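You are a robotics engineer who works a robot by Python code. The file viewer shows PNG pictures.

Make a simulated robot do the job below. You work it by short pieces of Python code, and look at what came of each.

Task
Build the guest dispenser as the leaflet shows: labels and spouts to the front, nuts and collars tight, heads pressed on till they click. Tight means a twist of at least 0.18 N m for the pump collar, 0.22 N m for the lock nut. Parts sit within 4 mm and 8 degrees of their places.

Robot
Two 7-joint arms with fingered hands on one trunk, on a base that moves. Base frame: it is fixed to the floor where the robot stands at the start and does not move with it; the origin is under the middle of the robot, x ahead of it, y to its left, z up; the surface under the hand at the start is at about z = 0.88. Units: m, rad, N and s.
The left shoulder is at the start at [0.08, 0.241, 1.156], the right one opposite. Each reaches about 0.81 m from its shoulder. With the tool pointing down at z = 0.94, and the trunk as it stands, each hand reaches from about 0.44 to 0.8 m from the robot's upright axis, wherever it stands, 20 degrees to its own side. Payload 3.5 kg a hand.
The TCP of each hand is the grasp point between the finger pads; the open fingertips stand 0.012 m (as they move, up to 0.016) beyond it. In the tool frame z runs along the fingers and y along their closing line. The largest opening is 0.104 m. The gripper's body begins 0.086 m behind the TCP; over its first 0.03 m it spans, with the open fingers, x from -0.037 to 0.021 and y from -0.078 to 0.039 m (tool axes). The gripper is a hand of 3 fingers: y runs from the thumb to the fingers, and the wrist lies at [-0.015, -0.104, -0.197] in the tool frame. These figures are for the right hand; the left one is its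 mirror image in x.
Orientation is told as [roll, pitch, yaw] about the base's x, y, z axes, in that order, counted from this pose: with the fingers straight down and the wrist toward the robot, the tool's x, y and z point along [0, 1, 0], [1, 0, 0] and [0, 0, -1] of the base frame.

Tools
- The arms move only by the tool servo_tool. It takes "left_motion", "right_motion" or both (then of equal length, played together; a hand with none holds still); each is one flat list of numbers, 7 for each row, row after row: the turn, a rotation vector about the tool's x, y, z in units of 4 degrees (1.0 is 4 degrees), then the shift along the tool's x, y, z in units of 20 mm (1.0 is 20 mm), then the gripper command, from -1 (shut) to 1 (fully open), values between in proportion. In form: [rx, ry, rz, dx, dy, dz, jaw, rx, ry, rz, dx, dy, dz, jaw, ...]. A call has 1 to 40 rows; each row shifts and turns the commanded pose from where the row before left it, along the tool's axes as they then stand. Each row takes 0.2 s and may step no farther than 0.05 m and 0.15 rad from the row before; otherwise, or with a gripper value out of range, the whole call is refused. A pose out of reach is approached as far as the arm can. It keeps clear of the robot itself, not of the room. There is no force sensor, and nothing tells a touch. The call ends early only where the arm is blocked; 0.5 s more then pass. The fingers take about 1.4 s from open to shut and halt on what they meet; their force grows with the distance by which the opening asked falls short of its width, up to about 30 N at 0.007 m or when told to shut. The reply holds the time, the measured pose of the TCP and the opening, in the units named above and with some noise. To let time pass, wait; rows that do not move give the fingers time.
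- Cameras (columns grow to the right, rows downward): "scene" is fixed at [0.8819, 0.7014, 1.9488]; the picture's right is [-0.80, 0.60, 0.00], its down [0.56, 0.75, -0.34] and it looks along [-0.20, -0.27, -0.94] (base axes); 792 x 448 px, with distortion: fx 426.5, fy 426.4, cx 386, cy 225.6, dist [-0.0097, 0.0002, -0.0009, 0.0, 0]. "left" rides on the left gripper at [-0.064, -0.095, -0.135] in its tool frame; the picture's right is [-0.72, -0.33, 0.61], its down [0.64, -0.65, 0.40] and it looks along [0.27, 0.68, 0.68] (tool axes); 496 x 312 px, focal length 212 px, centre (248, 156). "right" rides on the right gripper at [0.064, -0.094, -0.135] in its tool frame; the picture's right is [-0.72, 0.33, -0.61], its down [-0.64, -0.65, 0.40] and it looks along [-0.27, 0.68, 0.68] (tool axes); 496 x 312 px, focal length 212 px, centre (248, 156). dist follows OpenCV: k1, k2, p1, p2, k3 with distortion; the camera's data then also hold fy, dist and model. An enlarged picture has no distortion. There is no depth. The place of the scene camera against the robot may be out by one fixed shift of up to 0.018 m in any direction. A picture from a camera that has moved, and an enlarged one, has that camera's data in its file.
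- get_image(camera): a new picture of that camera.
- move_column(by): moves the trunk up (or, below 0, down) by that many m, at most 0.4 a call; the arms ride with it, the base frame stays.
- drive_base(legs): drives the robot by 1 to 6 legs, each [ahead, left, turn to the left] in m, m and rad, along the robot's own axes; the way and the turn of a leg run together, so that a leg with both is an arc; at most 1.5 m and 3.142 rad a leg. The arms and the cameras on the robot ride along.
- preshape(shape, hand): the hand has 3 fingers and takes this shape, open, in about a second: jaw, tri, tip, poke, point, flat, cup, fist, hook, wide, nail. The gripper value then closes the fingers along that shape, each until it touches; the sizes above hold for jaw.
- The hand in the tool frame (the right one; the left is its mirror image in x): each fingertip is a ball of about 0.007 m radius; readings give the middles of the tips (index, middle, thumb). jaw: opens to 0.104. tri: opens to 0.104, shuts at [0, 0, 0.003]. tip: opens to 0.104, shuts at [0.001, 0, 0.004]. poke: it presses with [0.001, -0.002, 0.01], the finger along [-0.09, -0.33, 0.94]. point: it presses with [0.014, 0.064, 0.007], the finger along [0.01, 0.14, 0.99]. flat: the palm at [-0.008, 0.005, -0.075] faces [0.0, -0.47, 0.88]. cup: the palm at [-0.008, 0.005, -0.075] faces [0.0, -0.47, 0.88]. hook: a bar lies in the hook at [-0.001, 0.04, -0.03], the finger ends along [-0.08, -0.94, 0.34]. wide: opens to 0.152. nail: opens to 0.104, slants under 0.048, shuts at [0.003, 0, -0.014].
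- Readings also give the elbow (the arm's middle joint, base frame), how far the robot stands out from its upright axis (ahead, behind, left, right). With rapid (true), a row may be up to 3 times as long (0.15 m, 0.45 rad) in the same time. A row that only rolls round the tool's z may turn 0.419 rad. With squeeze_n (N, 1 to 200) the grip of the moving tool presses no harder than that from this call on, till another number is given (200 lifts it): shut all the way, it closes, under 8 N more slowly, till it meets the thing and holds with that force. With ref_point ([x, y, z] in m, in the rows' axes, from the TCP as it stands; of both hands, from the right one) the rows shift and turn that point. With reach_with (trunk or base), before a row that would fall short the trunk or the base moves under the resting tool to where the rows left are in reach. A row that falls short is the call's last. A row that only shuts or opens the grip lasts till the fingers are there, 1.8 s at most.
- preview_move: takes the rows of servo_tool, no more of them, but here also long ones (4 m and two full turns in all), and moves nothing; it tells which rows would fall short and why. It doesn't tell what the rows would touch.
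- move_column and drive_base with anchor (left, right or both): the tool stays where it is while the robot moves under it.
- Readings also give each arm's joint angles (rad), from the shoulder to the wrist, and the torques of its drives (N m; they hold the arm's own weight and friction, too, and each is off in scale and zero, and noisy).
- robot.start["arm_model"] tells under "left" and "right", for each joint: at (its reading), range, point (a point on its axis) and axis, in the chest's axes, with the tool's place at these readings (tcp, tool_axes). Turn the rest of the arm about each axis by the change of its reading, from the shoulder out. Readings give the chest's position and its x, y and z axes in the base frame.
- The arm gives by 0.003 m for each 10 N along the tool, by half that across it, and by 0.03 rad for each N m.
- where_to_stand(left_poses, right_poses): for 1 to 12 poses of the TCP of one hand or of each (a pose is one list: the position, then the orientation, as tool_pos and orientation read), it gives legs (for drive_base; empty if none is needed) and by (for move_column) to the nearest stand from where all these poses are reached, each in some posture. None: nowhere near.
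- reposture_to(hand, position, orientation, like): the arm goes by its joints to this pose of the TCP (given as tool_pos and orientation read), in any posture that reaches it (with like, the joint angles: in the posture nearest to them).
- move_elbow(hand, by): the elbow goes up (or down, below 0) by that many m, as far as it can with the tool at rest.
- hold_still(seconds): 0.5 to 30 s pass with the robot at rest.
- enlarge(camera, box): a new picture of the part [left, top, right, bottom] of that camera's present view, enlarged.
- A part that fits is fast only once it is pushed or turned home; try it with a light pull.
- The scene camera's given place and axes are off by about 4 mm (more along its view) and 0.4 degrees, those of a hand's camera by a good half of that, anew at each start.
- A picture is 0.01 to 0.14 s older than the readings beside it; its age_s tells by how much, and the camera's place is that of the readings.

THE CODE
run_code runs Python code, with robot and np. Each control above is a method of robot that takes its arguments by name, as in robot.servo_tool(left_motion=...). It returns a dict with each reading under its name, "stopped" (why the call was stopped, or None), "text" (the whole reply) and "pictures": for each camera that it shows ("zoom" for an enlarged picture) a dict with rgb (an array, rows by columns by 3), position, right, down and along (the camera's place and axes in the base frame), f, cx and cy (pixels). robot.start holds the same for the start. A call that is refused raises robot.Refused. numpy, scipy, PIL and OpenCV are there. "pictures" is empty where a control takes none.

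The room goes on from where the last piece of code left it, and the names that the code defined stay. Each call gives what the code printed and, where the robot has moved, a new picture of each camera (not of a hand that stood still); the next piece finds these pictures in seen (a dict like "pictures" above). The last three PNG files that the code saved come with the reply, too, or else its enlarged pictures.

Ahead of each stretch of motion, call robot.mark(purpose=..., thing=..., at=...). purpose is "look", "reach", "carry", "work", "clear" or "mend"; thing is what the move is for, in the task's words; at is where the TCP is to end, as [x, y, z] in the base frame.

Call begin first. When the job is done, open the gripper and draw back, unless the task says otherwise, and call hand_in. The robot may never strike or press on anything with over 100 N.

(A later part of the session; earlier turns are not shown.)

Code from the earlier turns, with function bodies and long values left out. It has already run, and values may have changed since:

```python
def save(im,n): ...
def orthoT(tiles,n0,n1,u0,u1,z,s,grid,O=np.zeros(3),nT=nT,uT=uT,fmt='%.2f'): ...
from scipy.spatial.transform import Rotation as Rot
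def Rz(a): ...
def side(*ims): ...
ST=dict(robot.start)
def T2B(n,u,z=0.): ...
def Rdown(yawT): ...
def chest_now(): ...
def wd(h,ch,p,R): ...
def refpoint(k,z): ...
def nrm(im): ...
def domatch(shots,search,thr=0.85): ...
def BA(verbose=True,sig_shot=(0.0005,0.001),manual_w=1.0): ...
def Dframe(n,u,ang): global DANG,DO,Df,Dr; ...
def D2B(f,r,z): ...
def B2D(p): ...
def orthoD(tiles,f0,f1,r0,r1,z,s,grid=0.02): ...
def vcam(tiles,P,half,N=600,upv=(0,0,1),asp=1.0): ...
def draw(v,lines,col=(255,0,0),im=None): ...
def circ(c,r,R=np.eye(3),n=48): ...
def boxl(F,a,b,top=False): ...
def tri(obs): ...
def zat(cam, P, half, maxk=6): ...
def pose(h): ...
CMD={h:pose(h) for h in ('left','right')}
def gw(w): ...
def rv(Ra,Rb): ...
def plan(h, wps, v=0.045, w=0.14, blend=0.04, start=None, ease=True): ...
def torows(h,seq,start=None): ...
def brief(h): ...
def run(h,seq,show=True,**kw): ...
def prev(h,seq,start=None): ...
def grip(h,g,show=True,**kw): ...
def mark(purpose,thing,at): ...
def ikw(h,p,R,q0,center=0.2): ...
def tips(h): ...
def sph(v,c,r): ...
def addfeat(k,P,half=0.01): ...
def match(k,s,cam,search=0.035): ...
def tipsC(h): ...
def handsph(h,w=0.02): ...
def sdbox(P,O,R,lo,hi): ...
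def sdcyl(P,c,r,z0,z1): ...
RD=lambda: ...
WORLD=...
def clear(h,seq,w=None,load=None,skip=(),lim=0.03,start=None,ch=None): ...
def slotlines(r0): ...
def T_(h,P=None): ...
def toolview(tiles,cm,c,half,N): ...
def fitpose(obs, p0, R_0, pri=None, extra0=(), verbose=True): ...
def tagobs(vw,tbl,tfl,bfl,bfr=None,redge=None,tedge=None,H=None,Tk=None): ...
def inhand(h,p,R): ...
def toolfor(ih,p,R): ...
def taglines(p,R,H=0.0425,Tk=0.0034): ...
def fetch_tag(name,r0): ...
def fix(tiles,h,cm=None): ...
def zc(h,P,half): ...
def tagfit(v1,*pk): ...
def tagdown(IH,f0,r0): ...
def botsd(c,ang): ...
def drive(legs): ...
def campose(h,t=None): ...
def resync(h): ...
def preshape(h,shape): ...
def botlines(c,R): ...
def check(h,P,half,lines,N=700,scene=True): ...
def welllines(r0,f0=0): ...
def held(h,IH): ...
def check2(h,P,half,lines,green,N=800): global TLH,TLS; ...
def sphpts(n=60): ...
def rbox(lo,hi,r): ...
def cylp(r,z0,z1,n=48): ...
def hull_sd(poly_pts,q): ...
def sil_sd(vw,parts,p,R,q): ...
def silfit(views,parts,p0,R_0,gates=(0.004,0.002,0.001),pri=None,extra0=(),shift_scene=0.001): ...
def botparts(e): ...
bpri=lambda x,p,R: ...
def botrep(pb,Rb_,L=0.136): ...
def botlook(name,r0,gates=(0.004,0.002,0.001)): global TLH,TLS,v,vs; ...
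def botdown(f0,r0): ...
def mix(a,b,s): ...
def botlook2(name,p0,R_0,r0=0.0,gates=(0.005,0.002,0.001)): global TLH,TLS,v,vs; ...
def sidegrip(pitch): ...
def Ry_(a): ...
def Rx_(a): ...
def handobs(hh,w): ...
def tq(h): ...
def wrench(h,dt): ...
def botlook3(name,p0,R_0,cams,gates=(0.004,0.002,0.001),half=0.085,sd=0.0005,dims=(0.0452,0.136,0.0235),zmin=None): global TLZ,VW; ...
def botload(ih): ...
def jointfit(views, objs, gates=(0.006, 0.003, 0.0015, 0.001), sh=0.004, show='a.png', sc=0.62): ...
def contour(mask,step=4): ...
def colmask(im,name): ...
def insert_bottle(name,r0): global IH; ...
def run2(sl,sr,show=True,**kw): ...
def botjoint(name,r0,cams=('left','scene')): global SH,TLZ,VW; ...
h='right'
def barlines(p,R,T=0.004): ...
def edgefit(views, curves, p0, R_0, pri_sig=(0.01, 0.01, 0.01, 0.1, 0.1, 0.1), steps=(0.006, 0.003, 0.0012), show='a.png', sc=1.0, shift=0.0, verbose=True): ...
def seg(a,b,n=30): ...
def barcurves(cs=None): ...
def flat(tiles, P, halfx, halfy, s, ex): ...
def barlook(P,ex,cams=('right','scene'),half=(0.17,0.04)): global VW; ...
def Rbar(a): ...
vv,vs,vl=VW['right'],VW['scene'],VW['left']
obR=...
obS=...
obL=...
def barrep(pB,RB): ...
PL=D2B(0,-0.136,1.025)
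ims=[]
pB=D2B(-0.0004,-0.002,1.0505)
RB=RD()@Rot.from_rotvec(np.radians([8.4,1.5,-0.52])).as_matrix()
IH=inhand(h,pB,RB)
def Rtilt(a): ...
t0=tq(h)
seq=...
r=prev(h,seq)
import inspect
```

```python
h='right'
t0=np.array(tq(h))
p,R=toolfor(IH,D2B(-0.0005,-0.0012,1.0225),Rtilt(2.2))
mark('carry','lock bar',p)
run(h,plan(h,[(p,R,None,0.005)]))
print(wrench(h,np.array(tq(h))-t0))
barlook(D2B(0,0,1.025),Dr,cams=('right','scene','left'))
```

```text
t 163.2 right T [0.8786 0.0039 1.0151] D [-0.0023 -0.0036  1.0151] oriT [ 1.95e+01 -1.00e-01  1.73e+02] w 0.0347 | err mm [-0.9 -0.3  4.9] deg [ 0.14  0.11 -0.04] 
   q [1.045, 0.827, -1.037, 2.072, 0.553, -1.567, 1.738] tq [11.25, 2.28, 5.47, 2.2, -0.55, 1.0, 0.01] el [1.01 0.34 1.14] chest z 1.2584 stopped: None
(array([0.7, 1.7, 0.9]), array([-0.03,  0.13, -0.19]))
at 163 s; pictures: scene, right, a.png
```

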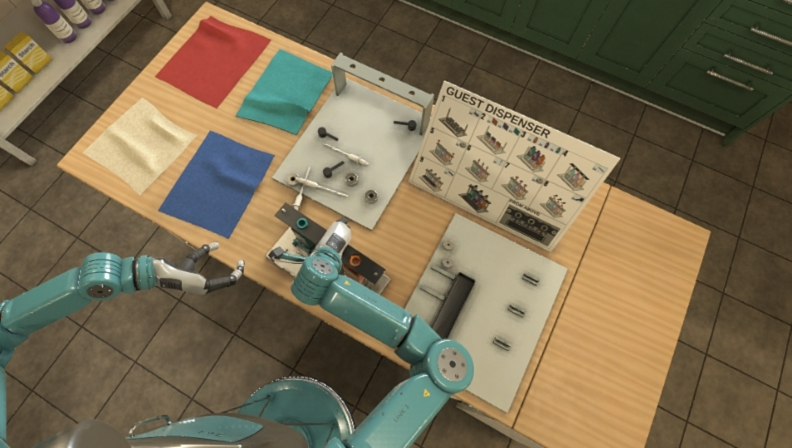

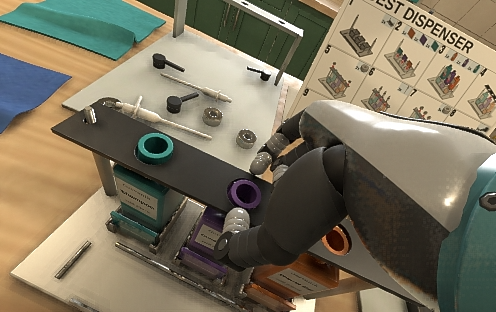

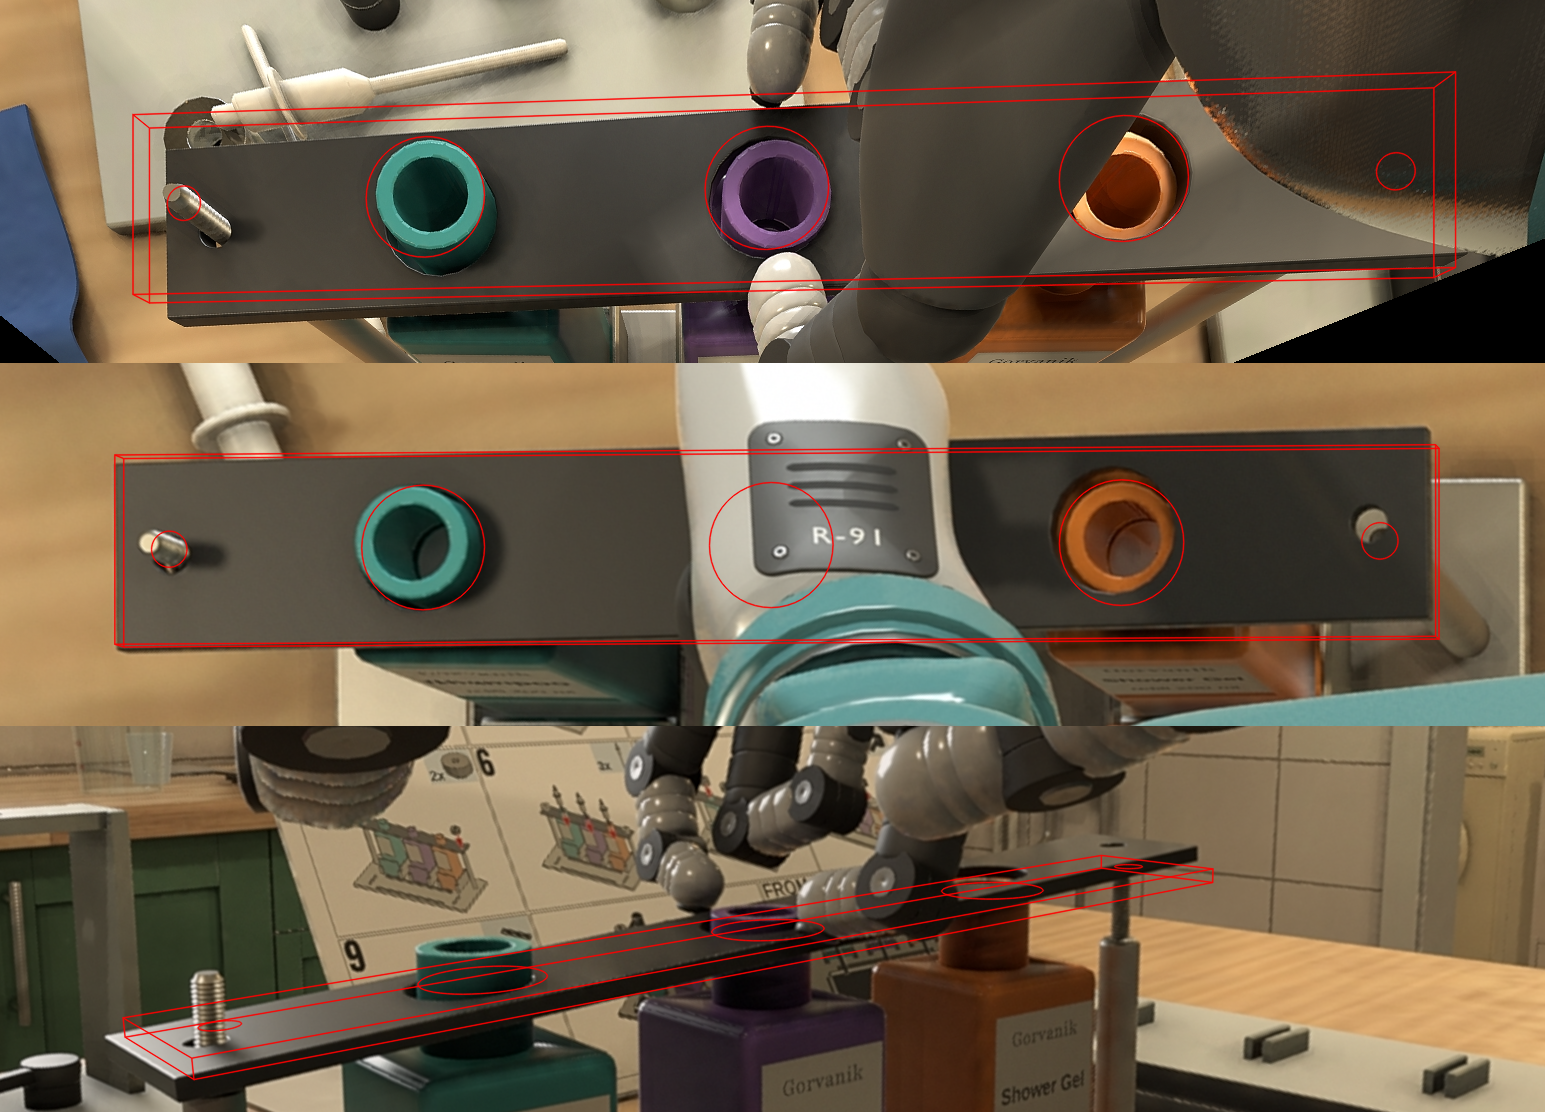

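```python
P=D2B(0,0.135,1.03)
ts=zat('scene',P,0.03); tl=zat('left',P,0.035)
vs=vcam(ts,P,0.03,760,upv=-Df); vl=vcam(fix(tl,'left'),P,0.035,760)
L=[circ(D2B(-0.0007,0.1345,1.0285),0.003),circ(D2B(-0.0007,0.1345,1.006),0.006)]
save(side(draw(vs,L),draw(vl,L)),'a.png')
```

```text
at 163 s; pictures: a.png
```

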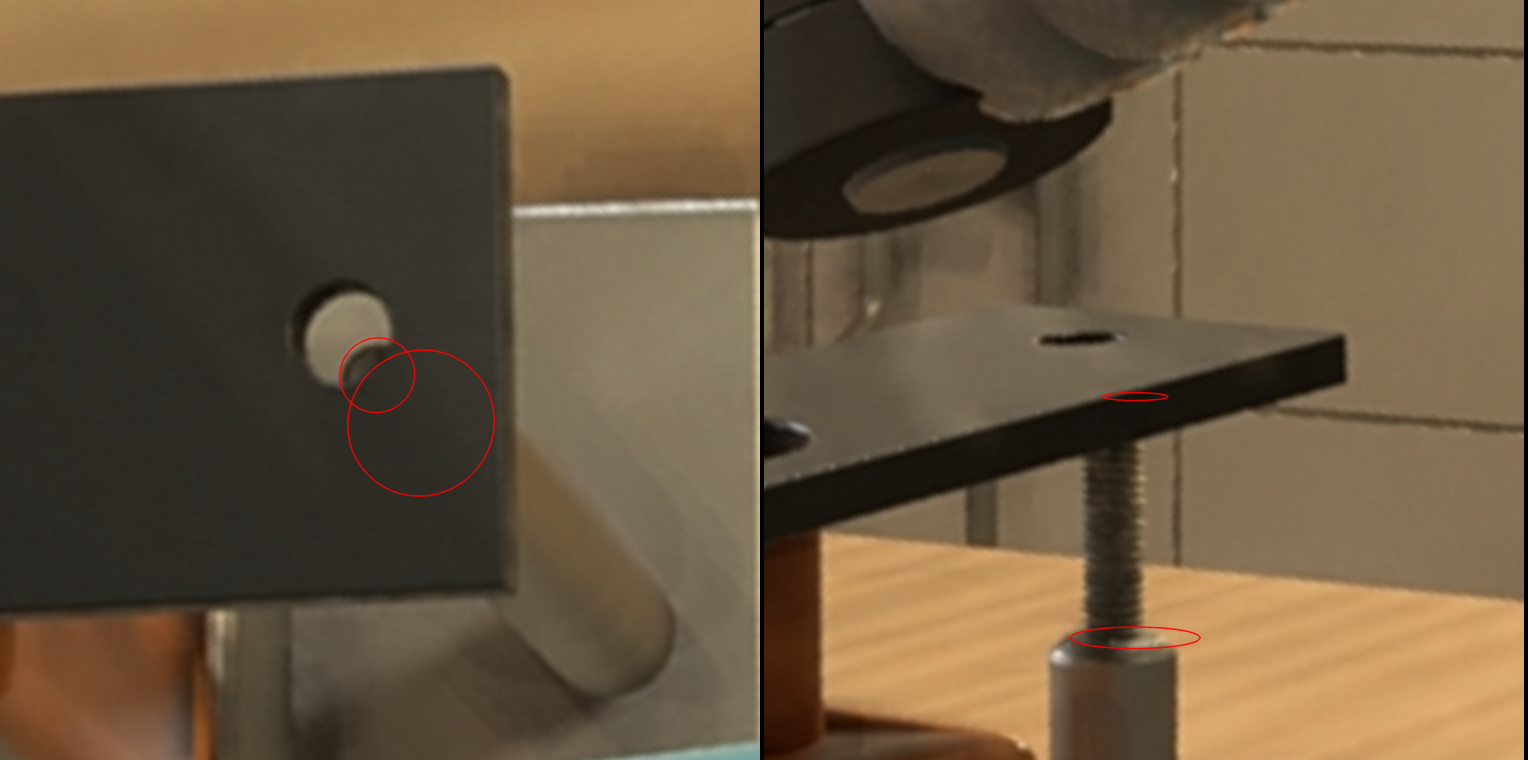

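```python
Rb=lambda a,y: RD()@Rz(y)@Rx_(a)
print(np.round(Rz(10)[0],3))
t0=np.array(tq(h))
p1,R1=toolfor(IH,D2B(0.0007,0.0004,1.022),Rb(1.8,-0.5))
p2,R2=toolfor(IH,D2B(0.0007,0.0004,1.0165),Rb(-0.3,-0.5))
mark('carry','lock bar',p2)
run(h,plan(h,[(p1,R1,None,0.002),(p2,R2,None,0.002)],blend=0.0))
print(wrench(h,np.array(tq(h))-t0))
barlook(D2B(0,0,1.018),Dr,cams=('right','scene','left'))
```

```text
[ 0.985 -0.174  0.   ]
t 164.4 right T [0.8804 0.0052 1.0078] D [-7.0000e-04 -2.1000e-03  1.0078e+00] oriT [2.210e+01 1.000e-01 1.724e+02] w 0.0347 | err mm [-0.5  0.1  3.5] deg [ 0.1  -0.05 -0.05] 
   q [1.004, 0.85, -1.03, 2.093, 0.524, -1.518, 1.775] tq [11.48, 2.83, 5.21, 1.83, -0.53, 0.52, -0.03] el [1.02 0.35 1.14] chest z 1.2583 stopped: None
(array([ 0.3, -1.7, -0.4]), array([-0.12, -0.02,  0.1 ]))
at 164 s; pictures: scene, right, a.png
```

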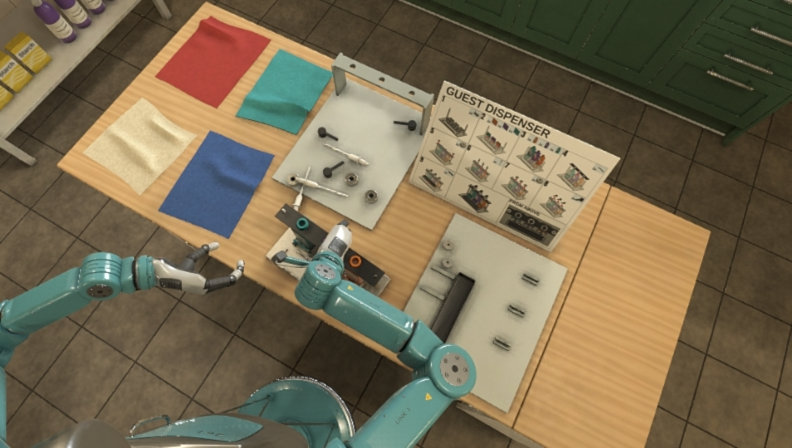

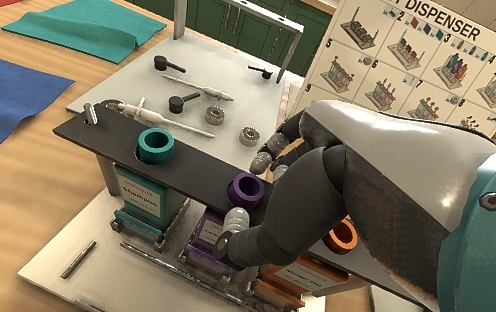

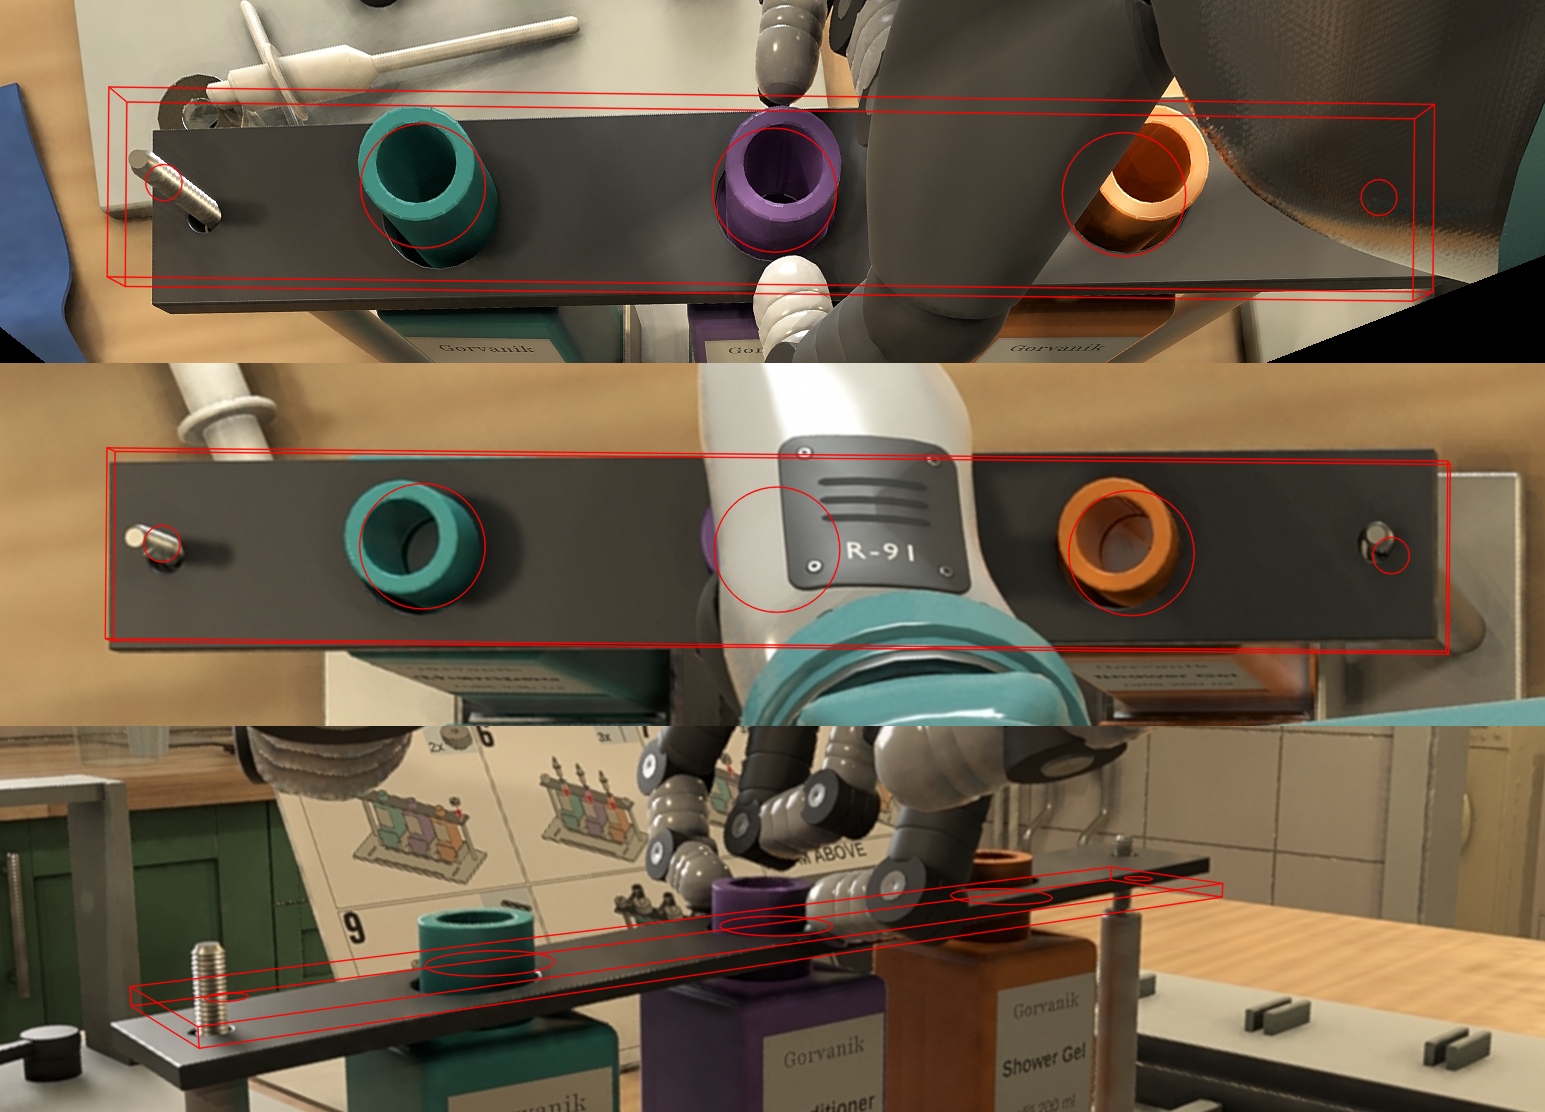

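```python
t0=np.array(tq(h))
p2,R2=toolfor(IH,D2B(0.0009,0.0008,1.0108),Rb(-1.5,-0.5))
mark('carry','lock bar',p2)
run(h,plan(h,[(p2,R2,None,0.003)],blend=0.0))
print(wrench(h,np.array(tq(h))-t0))
barlook(D2B(0,0,1.011),Dr,cams=('right','scene','left'))
```

```text
t 165.4 right T [0.8793 0.0051 1.0028] D [-0.0018 -0.0023  1.0028] oriT [ 2.310e+01 -1.000e-01  1.724e+02] w 0.0347 | err mm [-1.8 -0.1  4.1] deg [ 0.23  0.1  -0.05] 
   q [0.983, 0.859, -1.028, 2.094, 0.503, -1.487, 1.789] tq [10.45, 3.03, 5.18, 2.25, -0.61, 0.54, 0.02] el [1.03 0.35 1.13] chest z 1.2584 stopped: None
(array([-0.4, -0.3,  0.9]), array([ 0.21, -0.16,  0.08]))
at 165 s; pictures: scene, right, a.png
```

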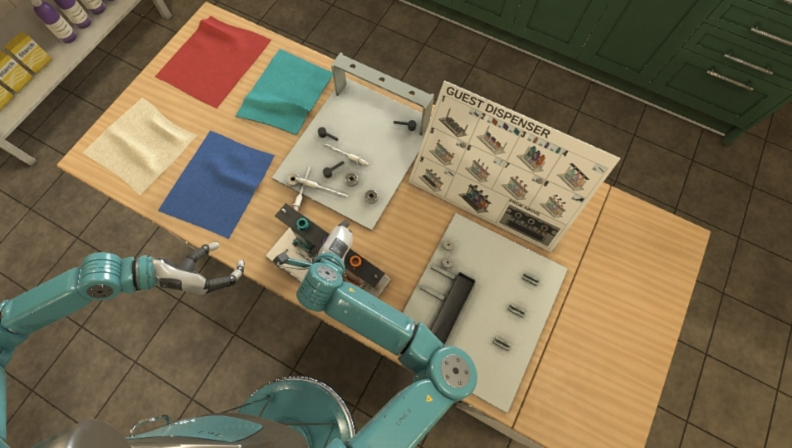

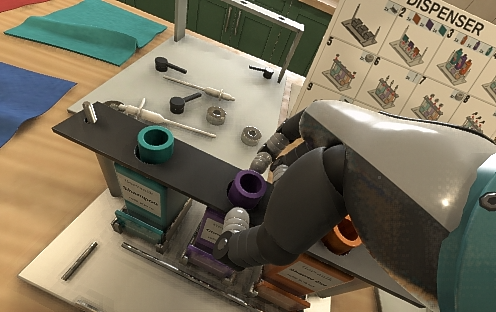

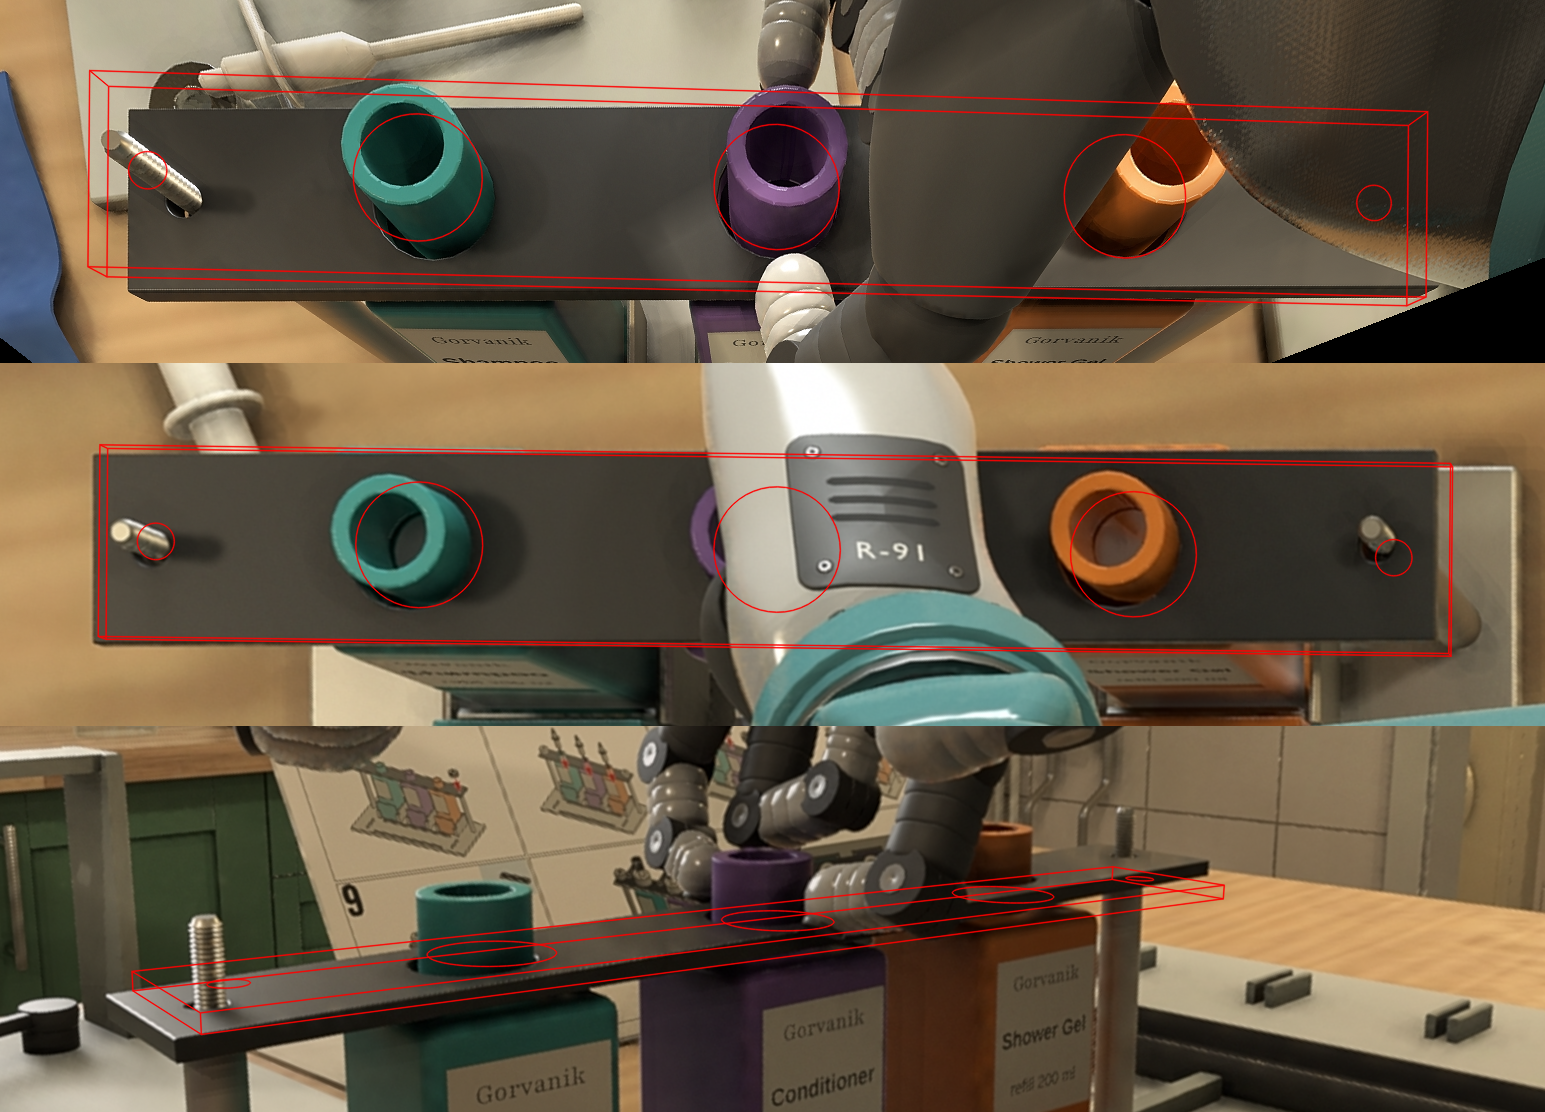

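```python
t=zat('scene',T2B(0.76,0.28,0.895),0.085)
im=orthoT(t,0.68,0.86,0.20,0.37,0.9047,0.0002,0.02)
save(im,'a.png')
print(ST["right joints allow a turn about the tool's z of"], ST['trunk travel left (down, up)'])
print([ (j['range']) for j in robot.start['arm_model']['right']['joints']] if 'joints' in robot.start['arm_model']['right'] else robot.start['arm_model']['right'])
```

```text
[1.571, -1.047] [-0.353, 0.401]
{'at': [1.92021, 0.07924, -1.2781, 1.64916, -2.02929, 1.83225, -1.70222], 'range': [[-1.15192, 2.96706], [-0.40143, 2.56563], [-2.56563, 2.56563], [0.03491, 2.51327], [-2.86234, 2.86234], [-2.00713, 2.00713], [-3.00197, 3.00197]], 'point': [[0.02, -0.1735, 0.0], [0.02, -0.2405, 0.0], [0.1047, -0.2477, 0.0309], [0.3017, -0.2369, 0.1115], [0.3195, -0.1517, 0.1459], [0.3004, 0.0296, 0.1969], [0.3404, 0.0296, 0.1592]], 'axis': [[0.0, -1.0, 0.0], [0.3424, 0.0, -0.9395], [0.9366, -0.0791, 0.3413], [-0.3493, -0.2876, 0.8918], [-0.1008, 0.9577, 0.2694], [-0.6807, 0.1311, -0.7207], [0.727, -0.0002, -0.6867]], 'slides': [False, False, False, False, False, False, False], 'tcp': [0.4364, 0.0446, 0.0199], 'tool_axes': [[0.0002, 1.0, -0.0001], [0.9859, -0.0001, 0.1673], [0.1673, -0.0001, -0.9859]]}
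at 165 s; pictures: a.png
```

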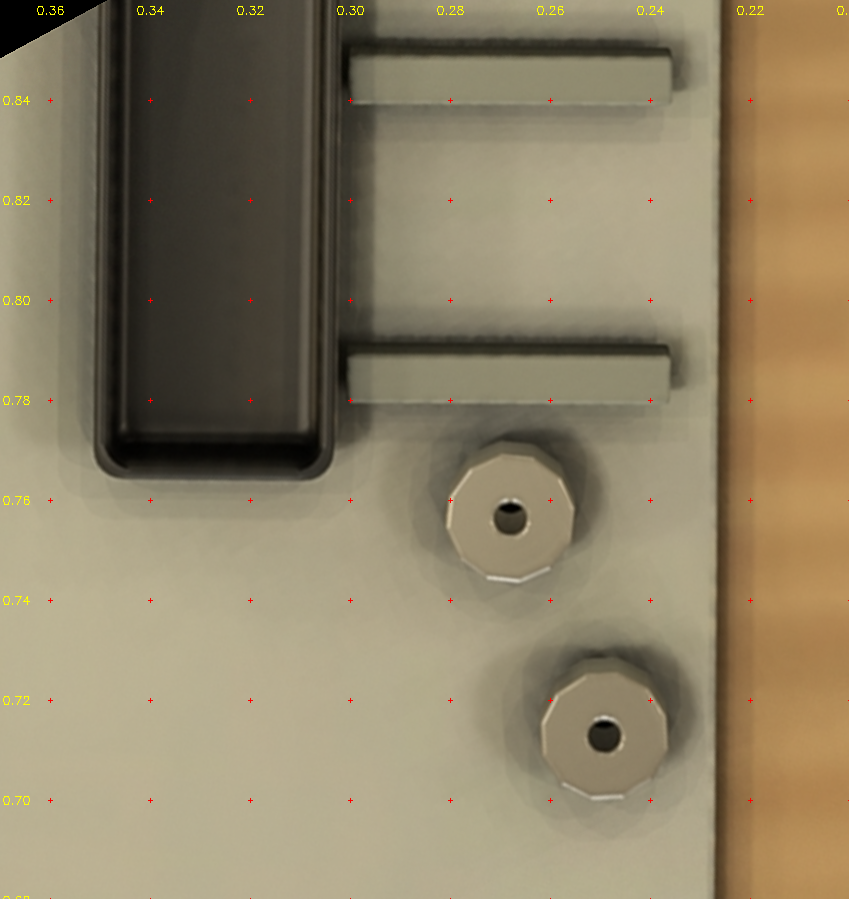

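```python
WORLD['bar']=lambda P: sdbox(P,D2B(0,0,0),RD(),(-0.022,-0.15,1.005),(0.021,0.149,1.011))
p0,R0=CMD['right']
N1=T2B(0.7555,0.268,0.9035); N2=T2B(0.712,0.2497,0.9035)
s=plan(h,[(p0+[0,0,0.055],R0,gw(0.052)),(T2B(0.80,0.20,1.07),Rdown(225),gw(0.052)),(N1+[0,0,0.06],Rdown(255),gw(0.052))])
clear(h,s); prev(h,s)
q0=np.array(ST['right_joint angles'])
for nm,P in (('R',D2B(-0.0007,0.1345,1.03)),('L',D2B(-0.0007,-0.136,1.03))):
    for rng in (range(200,361,20),range(180,-1,-20)):
        q=q0.copy()
        for y in rng:
            q,e,el=ikw(h,P,Rdown(y),q)
            print(nm,y,'wd %.3f'%wd(h,chest_now(),P,Rdown(y)),np.round(e,3),q.round(2),el.round(2))
```

```text
clear: {'botpurple': (-14, 1, 'z0.00'), 'bar': (-11, 1, 'z-0.00')} wrist dist 0.33..0.48 rows 21
21 rows: every row is in reach
right fingertips at the last pose, as now bent (base frame): [[0.568, 0.579, 0.981], [0.605, 0.568, 1.017], [0.592, 0.533, 0.981]]
R 200 wd 0.481 0.116 [ 1.52  0.04 -2.54  0.06  2.08 -1.98  2.97] [1.02 0.11 1.19]
R 220 wd 0.441 0.121 [ 1.51 -0.06 -2.54  0.06  1.95 -1.98  2.85] [1.04 0.08 1.19]
R 240 wd 0.395 0.15 [ 1.54 -0.11 -2.54  0.06  1.83 -1.98  2.59] [1.05 0.07 1.2 ]
R 260 wd 0.347 0.192 [ 1.57 -0.16 -2.54  0.06  1.77 -1.98  2.33] [1.05 0.06 1.21]
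R 280 wd 0.304 0.242 [ 1.63 -0.2  -2.54  0.06  1.78 -1.98  2.04] [1.06 0.05 1.22]
R 300 wd 0.273 0.293 [ 1.74 -0.16 -2.54  0.06  1.89 -1.98  1.66] [1.05 0.05 1.26]
R 320 wd 0.264 0.331 [ 1.89  0.06 -2.54  0.06  2.19 -1.98  1.02] [1.02 0.11 1.3 ]
R 340 wd 0.279 0.251 [ 1.56  0.49 -1.03  0.06  1.46 -1.33  0.05] [0.98 0.23 1.24]
R 360 wd 0.314 0.217 [ 1.49  0.57 -0.73  0.06  1.46 -1.44 -0.41] [0.98 0.25 1.23]
R 180 wd 0.511 0.154 [ 1.53  0.18 -2.54  0.06  2.21 -1.98  2.97] [1.   0.14 1.19]
R 160 wd 0.531 0.214 [ 1.52  0.31 -2.54  0.06  2.35 -1.98  2.97] [0.99 0.18 1.19]
R 140 wd 0.539 0.282 [ 1.49  0.45 -2.54  0.06  2.51 -1.98  2.97] [0.99 0.23 1.19]
R 120 wd 0.534 0.35 [ 1.42  0.6  -2.54  0.06  2.74 -1.98  2.97] [0.99 0.27 1.17]
R 100 wd 0.517 0.417 [ 1.3   0.74 -2.38  0.06  2.83 -1.98  2.97] [1.   0.32 1.15]
R 80 wd 0.489 0.479 [ 1.03  0.85 -1.89  0.06  2.83 -1.98  2.97] [1.03 0.35 1.12]
R 60 wd 0.451 0.53 [ 0.59  0.83 -1.18  0.06  2.83 -1.98  2.97] [1.08 0.38 1.07]
R 40 wd 0.406 0.608 [ 0.23  0.84 -1.18  0.06  2.83 -1.98  2.97] [1.15 0.41 1.04]
R 20 wd 0.359 0.679 [-0.08  0.48 -0.9   0.06  2.83 -1.98  2.97] [1.25 0.37 0.98]
R 0 wd 0.314 0.549 [ 0.26 -0.29  0.67  0.06  2.83 -1.98  2.97] [1.25 0.16 0.97]
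L 200 wd 0.682 0.155 [ 1.63 -0.37 -2.54  0.06  2.11 -1.98  2.97] [1.1  0.01 1.22]
L 220 wd 0.652 0.07 [ 1.63 -0.37 -2.54  0.06  2.08 -1.98  2.97] [1.1  0.01 1.22]
L 240 wd 0.613 0.033 [ 1.6  -0.37 -1.74  0.13  1.14 -1.94  2.82] [1.11 0.   1.23]
L 260 wd 0.567 0.0 [ 1.56 -0.18 -1.58  0.66  0.91 -1.98  2.81] [1.06 0.04 1.23]
L 280 wd 0.519 0.0 [ 1.49  0.05 -1.48  1.14  0.73 -1.98  2.66] [1.02 0.1  1.21]
L 300 wd 0.475 0.0 [ 1.33  0.2  -1.26  1.43  0.45 -1.93  2.31] [1.01 0.15 1.17]
L 320 wd 0.442 0.0 [ 1.21  0.33 -1.13  1.62  0.38 -1.75  1.97] [1.01 0.19 1.14]
L 340 wd 0.428 0.0 [ 1.17  0.45 -1.07  1.7   0.49 -1.5   1.66] [1.   0.23 1.13]
L 360 wd 0.435 0.0 [ 1.18  0.55 -1.06  1.66  0.72 -1.23  1.29] [1.   0.26 1.14]
L 180 wd 0.699 0.226 [ 1.64 -0.16 -2.54  0.06  2.32 -1.98  2.97] [1.05 0.06 1.23]
L 160 wd 0.703 0.307 [ 1.62 -0.03 -2.54  0.06  2.47 -1.98  2.97] [1.03 0.09 1.22]
L 140 wd 0.694 0.385 [ 1.58  0.1  -2.54  0.06  2.65 -1.98  2.97] [1.01 0.12 1.21]
L 120 wd 0.672 0.459 [ 1.51  0.24 -2.51  0.06  2.83 -1.98  2.97] [1.   0.16 1.19]
L 100 wd 0.639 0.528 [ 1.34  0.39 -2.14  0.06  2.83 -1.98  2.97] [1.   0.2  1.15]
L 80 wd 0.597 0.583 [ 1.03  0.47 -1.56  0.06  2.83 -1.98  2.97] [1.03 0.24 1.09]
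L 60 wd 0.549 0.618 [ 0.72  0.46 -0.97  0.06  2.83 -1.98  2.97] [1.07 0.27 1.04]
L 40 wd 0.502 0.72 [ 0.48  0.49 -1.39  0.06  2.83 -1.98  2.97] [1.13 0.3  1.  ]
L 20 wd 0.461 0.791 [ 0.15  0.3  -1.19  0.06  2.83 -1.98  2.97] [1.22 0.29 0.96]
L 0 wd 0.435 0.546 [ 0.41 -0.37  0.51  0.06  2.83 -1.98  2.97] [1.22 0.11 0.99]
at 165 s; pictures: scene
```

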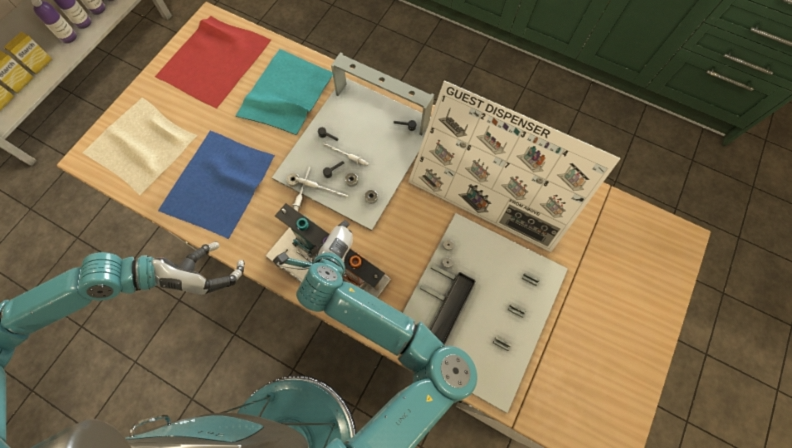

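```python
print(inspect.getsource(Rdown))
import types,builtins
used=set()
def names(co):
    s=set(co.co_names)
    for c in co.co_consts:
        if isinstance(c,types.CodeType): s|=names(c)
    return s
for k,f in list(globals().items()):
    if isinstance(f,types.FunctionType) and k!='names': used|=names(f.__code__)
for f in WORLD.values(): used|=names(f.__code__)
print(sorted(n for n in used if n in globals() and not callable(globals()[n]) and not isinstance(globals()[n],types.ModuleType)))
for k,f in list(globals().items()):
    if isinstance(f,types.FunctionType) and 'R0' in names(f.__code__): print(k)
```

```text
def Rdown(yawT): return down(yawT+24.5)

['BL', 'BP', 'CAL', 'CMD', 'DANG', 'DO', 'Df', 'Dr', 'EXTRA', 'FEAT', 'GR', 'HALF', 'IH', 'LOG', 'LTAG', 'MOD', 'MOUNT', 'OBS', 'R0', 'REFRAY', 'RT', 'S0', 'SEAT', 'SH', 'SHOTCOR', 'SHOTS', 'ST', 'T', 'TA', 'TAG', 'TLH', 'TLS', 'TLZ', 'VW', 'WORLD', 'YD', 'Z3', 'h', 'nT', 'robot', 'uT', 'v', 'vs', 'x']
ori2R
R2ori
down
at 165 s; pictures: none, as the robot has not moved
```

```python
R0=np.array([[0,1,0],[1,0,0],[0,0,-1.]])
brief('right')
pa,Ra=CMD['right']
s=plan(h,[(pa+[0,0,0.055],Ra,gw(0.052)),(T2B(0.80,0.20,1.07),Rdown(225),gw(0.052)),(N1+[0,0,0.06],Rdown(255),gw(0.052))])
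clear(h,s); prev(h,s)
q0=np.array(ST['right_joint angles'])
for nm,P in (('R',D2B(-0.0007,0.1345,1.03)),('L',D2B(-0.0007,-0.136,1.03))):
    for rng in (range(200,361,20),range(180,-1,-20)):
        q=q0.copy()
        for y in rng:
            q,e,el=ikw(h,P,Rdown(y),q)
            print(nm,y,'wd %.3f'%wd(h,chest_now(),P,Rdown(y)),np.round(e,3),q.round(2),el.round(2))
            if e>0.02: break
```

```text
t 165.4 right T [0.8793 0.0051 1.0028] D [-0.0018 -0.0023  1.0028] oriT [ 2.310e+01 -1.000e-01  1.724e+02] w 0.0347 | err mm [-1.8 -0.1  4.1] deg [ 0.23  0.1  -0.05] 
   q [0.983, 0.859, -1.028, 2.094, 0.503, -1.487, 1.789] tq [10.45, 3.03, 5.18, 2.25, -0.61, 0.54, 0.02] el [1.03 0.35 1.13] chest z 1.2584 stopped: None
clear: {'botpurple': (-14, 1, 'z0.00'), 'botorange': (20, 5, 'z0.00'), 'bar': (-10, 1, 'z-0.00')} wrist dist 0.33..0.54 rows 14
14 rows: every row is in reach
right fingertips at the last pose, as now bent (base frame): [[0.583, 0.531, 0.981], [0.567, 0.556, 1.026], [0.573, 0.582, 0.982]]
R 200 wd 0.297 0.0 [ 1.04  1.31 -0.99  2.27  0.87 -1.33  1.1 ] [1.07 0.46 1.21]
R 220 wd 0.315 0.0 [ 0.96  1.39 -0.92  2.2   1.08 -1.07  0.65] [1.08 0.48 1.22]
R 240 wd 0.344 0.0 [ 0.9   1.39 -0.84  2.08  1.4  -0.97  0.09] [1.08 0.48 1.22]
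R 260 wd 0.380 0.0 [ 0.87  1.32 -0.75  1.92  1.68 -1.08 -0.44] [1.07 0.47 1.2 ]
R 280 wd 0.416 0.0 [ 0.92  1.2  -0.73  1.75  1.83 -1.31 -0.86] [1.06 0.44 1.19]
R 300 wd 0.449 0.0 [ 1.06  1.1  -0.84  1.58  1.91 -1.52 -1.2 ] [1.04 0.41 1.18]
R 320 wd 0.475 0.0 [ 1.23  1.   -1.02  1.43  1.97 -1.71 -1.51] [1.02 0.38 1.19]
R 340 wd 0.494 0.0 [ 1.37  0.91 -1.19  1.32  1.99 -1.87 -1.82] [1.   0.35 1.21]
R 360 wd 0.502 0.0 [ 1.49  0.83 -1.37  1.26  1.98 -1.98 -2.12] [0.99 0.33 1.22]
R 180 wd 0.295 0.0 [ 1.16  1.2  -1.12  2.28  0.78 -1.62  1.47] [1.04 0.43 1.2 ]
R 160 wd 0.310 0.0 [ 1.35  1.08 -1.32  2.22  0.82 -1.86  1.84] [1.02 0.4  1.21]
R 140 wd 0.337 0.0 [ 1.58  0.97 -1.58  2.11  1.   -1.96  2.24] [1.   0.36 1.24]
R 120 wd 0.372 0.0 [ 1.75  0.86 -1.78  1.96  1.24 -1.98  2.59] [0.99 0.33 1.27]
R 100 wd 0.408 0.0 [ 1.82  0.77 -1.88  1.79  1.47 -1.98  2.86] [0.98 0.31 1.29]
R 80 wd 0.442 0.002 [ 2.2   0.48 -2.54  1.61  2.02 -1.58  2.97] [1.   0.24 1.38]
R 60 wd 0.470 0.033 [ 2.1   0.45 -2.54  1.29  2.22 -1.71  2.97] [0.99 0.23 1.35]
L 200 wd 0.463 0.0 [ 1.41  0.39 -1.3   1.51  0.73 -1.48  1.18] [0.99 0.2  1.19]
L 220 wd 0.460 0.0 [ 1.39  0.48 -1.26  1.53  0.86 -1.28  0.81] [0.99 0.22 1.19]
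L 240 wd 0.472 0.0 [ 1.35  0.5  -1.18  1.46  1.07 -1.15  0.33] [0.99 0.23 1.18]
L 260 wd 0.497 0.0 [ 1.32  0.47 -1.08  1.3   1.31 -1.16 -0.21] [0.99 0.22 1.18]
L 280 wd 0.530 0.0 [ 1.34  0.37 -1.    1.06  1.5  -1.3  -0.72] [0.99 0.2  1.18]
L 300 wd 0.566 0.0 [ 1.41  0.2  -0.92  0.68  1.56 -1.51 -1.23] [1.   0.14 1.2 ]
L 320 wd 0.601 0.019 [ 1.59 -0.05 -0.85  0.06  1.45 -1.71 -1.82] [1.03 0.08 1.26]
L 340 wd 0.631 0.048 [ 1.61 -0.08 -0.89  0.06  1.38 -1.88 -2.09] [1.04 0.07 1.26]
L 180 wd 0.480 0.0 [ 1.45  0.29 -1.35  1.41  0.69 -1.67  1.5 ] [1.   0.16 1.2 ]
L 160 wd 0.509 0.0 [ 1.52  0.16 -1.44  1.22  0.77 -1.8   1.79] [1.01 0.13 1.22]
L 140 wd 0.544 0.0 [ 1.55  0.01 -1.46  0.93  0.83 -1.9   2.  ] [1.03 0.09 1.23]
L 120 wd 0.580 0.0 [ 1.55 -0.26 -1.29  0.38  0.68 -1.92  2.04] [1.08 0.03 1.23]
L 100 wd 0.614 0.037 [ 1.59 -0.18 -1.44  0.46  0.96 -1.98  2.41] [1.06 0.04 1.24]
at 165 s; pictures: scene
```

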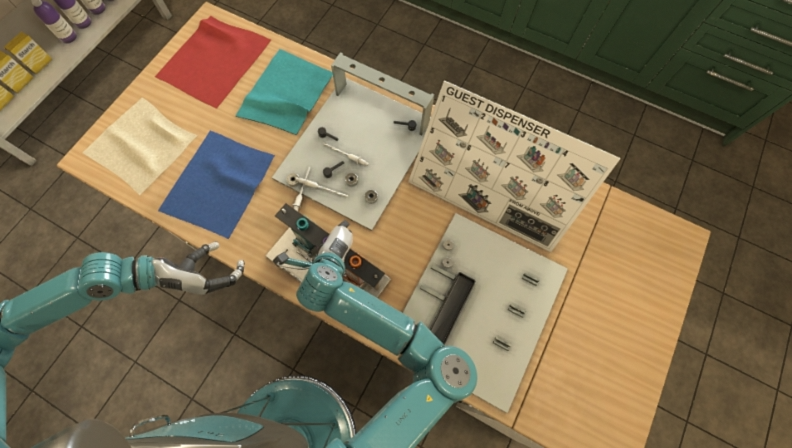

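```python
h='right'
pa,Ra=CMD[h]
mark('clear','lock bar',pa+[0,0,0.05])
grip(h,gw(0.046),show=False)
pH=N1+[0,0,0.065]
s=plan(h,[(pa+[0,0,0.02],Ra,None,0.015),(pa+[0,0,0.06],Ra,None),(T2B(0.80,0.20,1.075),Rdown(225),None),(pH,Rdown(255),None)])
k=4
run(h,s[:k],show=False) if False else None
mark('reach','lock nut',pH)
run(h,s)
preshape(h,'tri')
brief(h); print(ST['right_fingertips'])
barlook(D2B(0,0,1.011),Dr,cams=('scene','left'))
```

```text
t 170.3 right T [0.7563 0.2666 0.9746] D [-0.1581  0.2407  0.9746] oriT [ 1.000e-01  1.000e-01 -1.052e+02] w 0.0478 | err mm [ 0.8 -1.4  6.1] deg [ 0.13 -0.09 -0.17] 
   q [1.014, 1.138, -0.833, 1.04, 1.852, -1.237, -1.114] tq [10.12, 8.92, 4.84, 1.36, 0.37, 0.19, -0.07] el [1.04 0.43 1.18] chest z 1.259 stopped: None
tri [[0.0078, 0.0575, 0.0034], [-0.009, 0.055, 0.0048], [0.0018, -0.0581, 0.002]] 0.096
t 171.2 right T [0.7562 0.2663 0.9748] D [-0.1582  0.2404  0.9748] oriT [ 1.000e-01  1.000e-01 -1.052e+02] w 0.096 | err mm [ 0.7 -1.7  6.3] deg [ 0.13 -0.09 -0.17] 
   q [1.014, 1.138, -0.831, 1.042, 1.854, -1.237, -1.112] tq [9.78, 10.12, 4.45, 1.62, 0.36, 0.26, 0.0] el [1.04 0.43 1.18] chest z 1.259 stopped: None
[[0.0078, 0.0575, 0.0034], [-0.009, 0.055, 0.0048], [0.0018, -0.0581, 0.002]]
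at 171 s; pictures: scene, right, a.png
```

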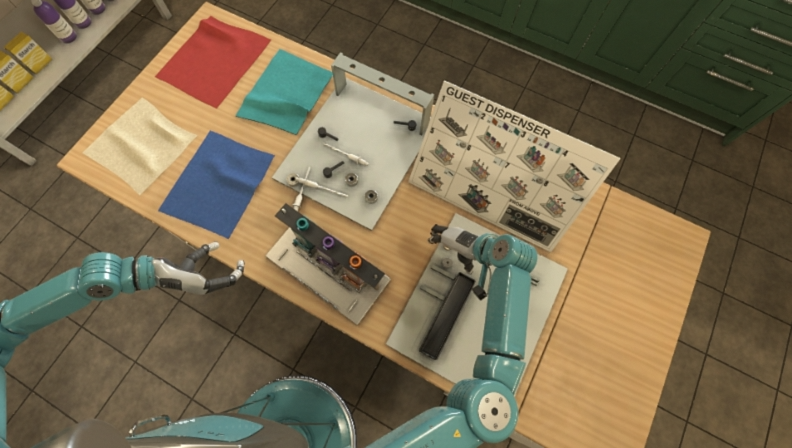

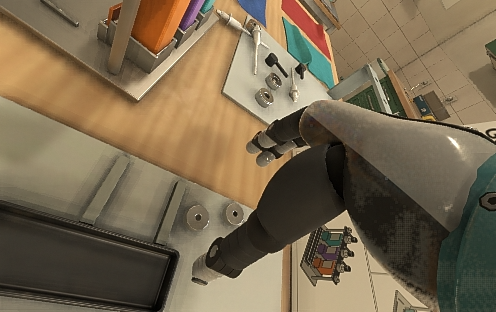

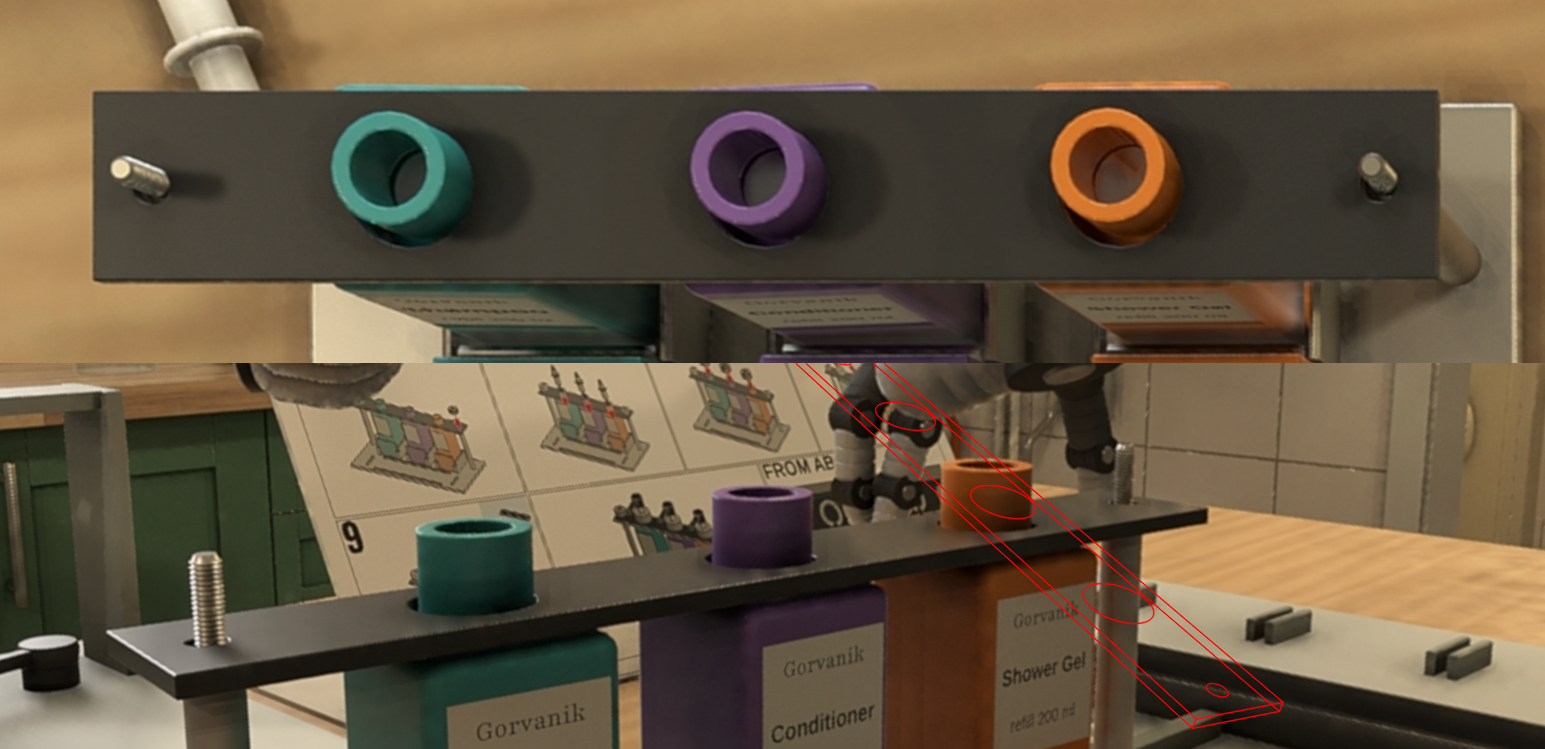

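```python
def nutl(c,R=np.eye(3)):  # c = top centre
    return [circ(c,0.013,R),circ(c,0.0034,R),circ(c-R[:,2]*0.008,0.013,R),circ(c-R[:,2]*0.014,0.007,R)]
c1=T2B(0.7563,0.268,0.9047); c2=T2B(0.713,0.2493,0.9047)
v,vs=check2(h,(c1+c2)/2,0.05,nutl(c1)+nutl(c2),[])
```

```text
reported minus commanded cam D [ 2.  -3.1  6.1]
at 171 s; pictures: a.png
```

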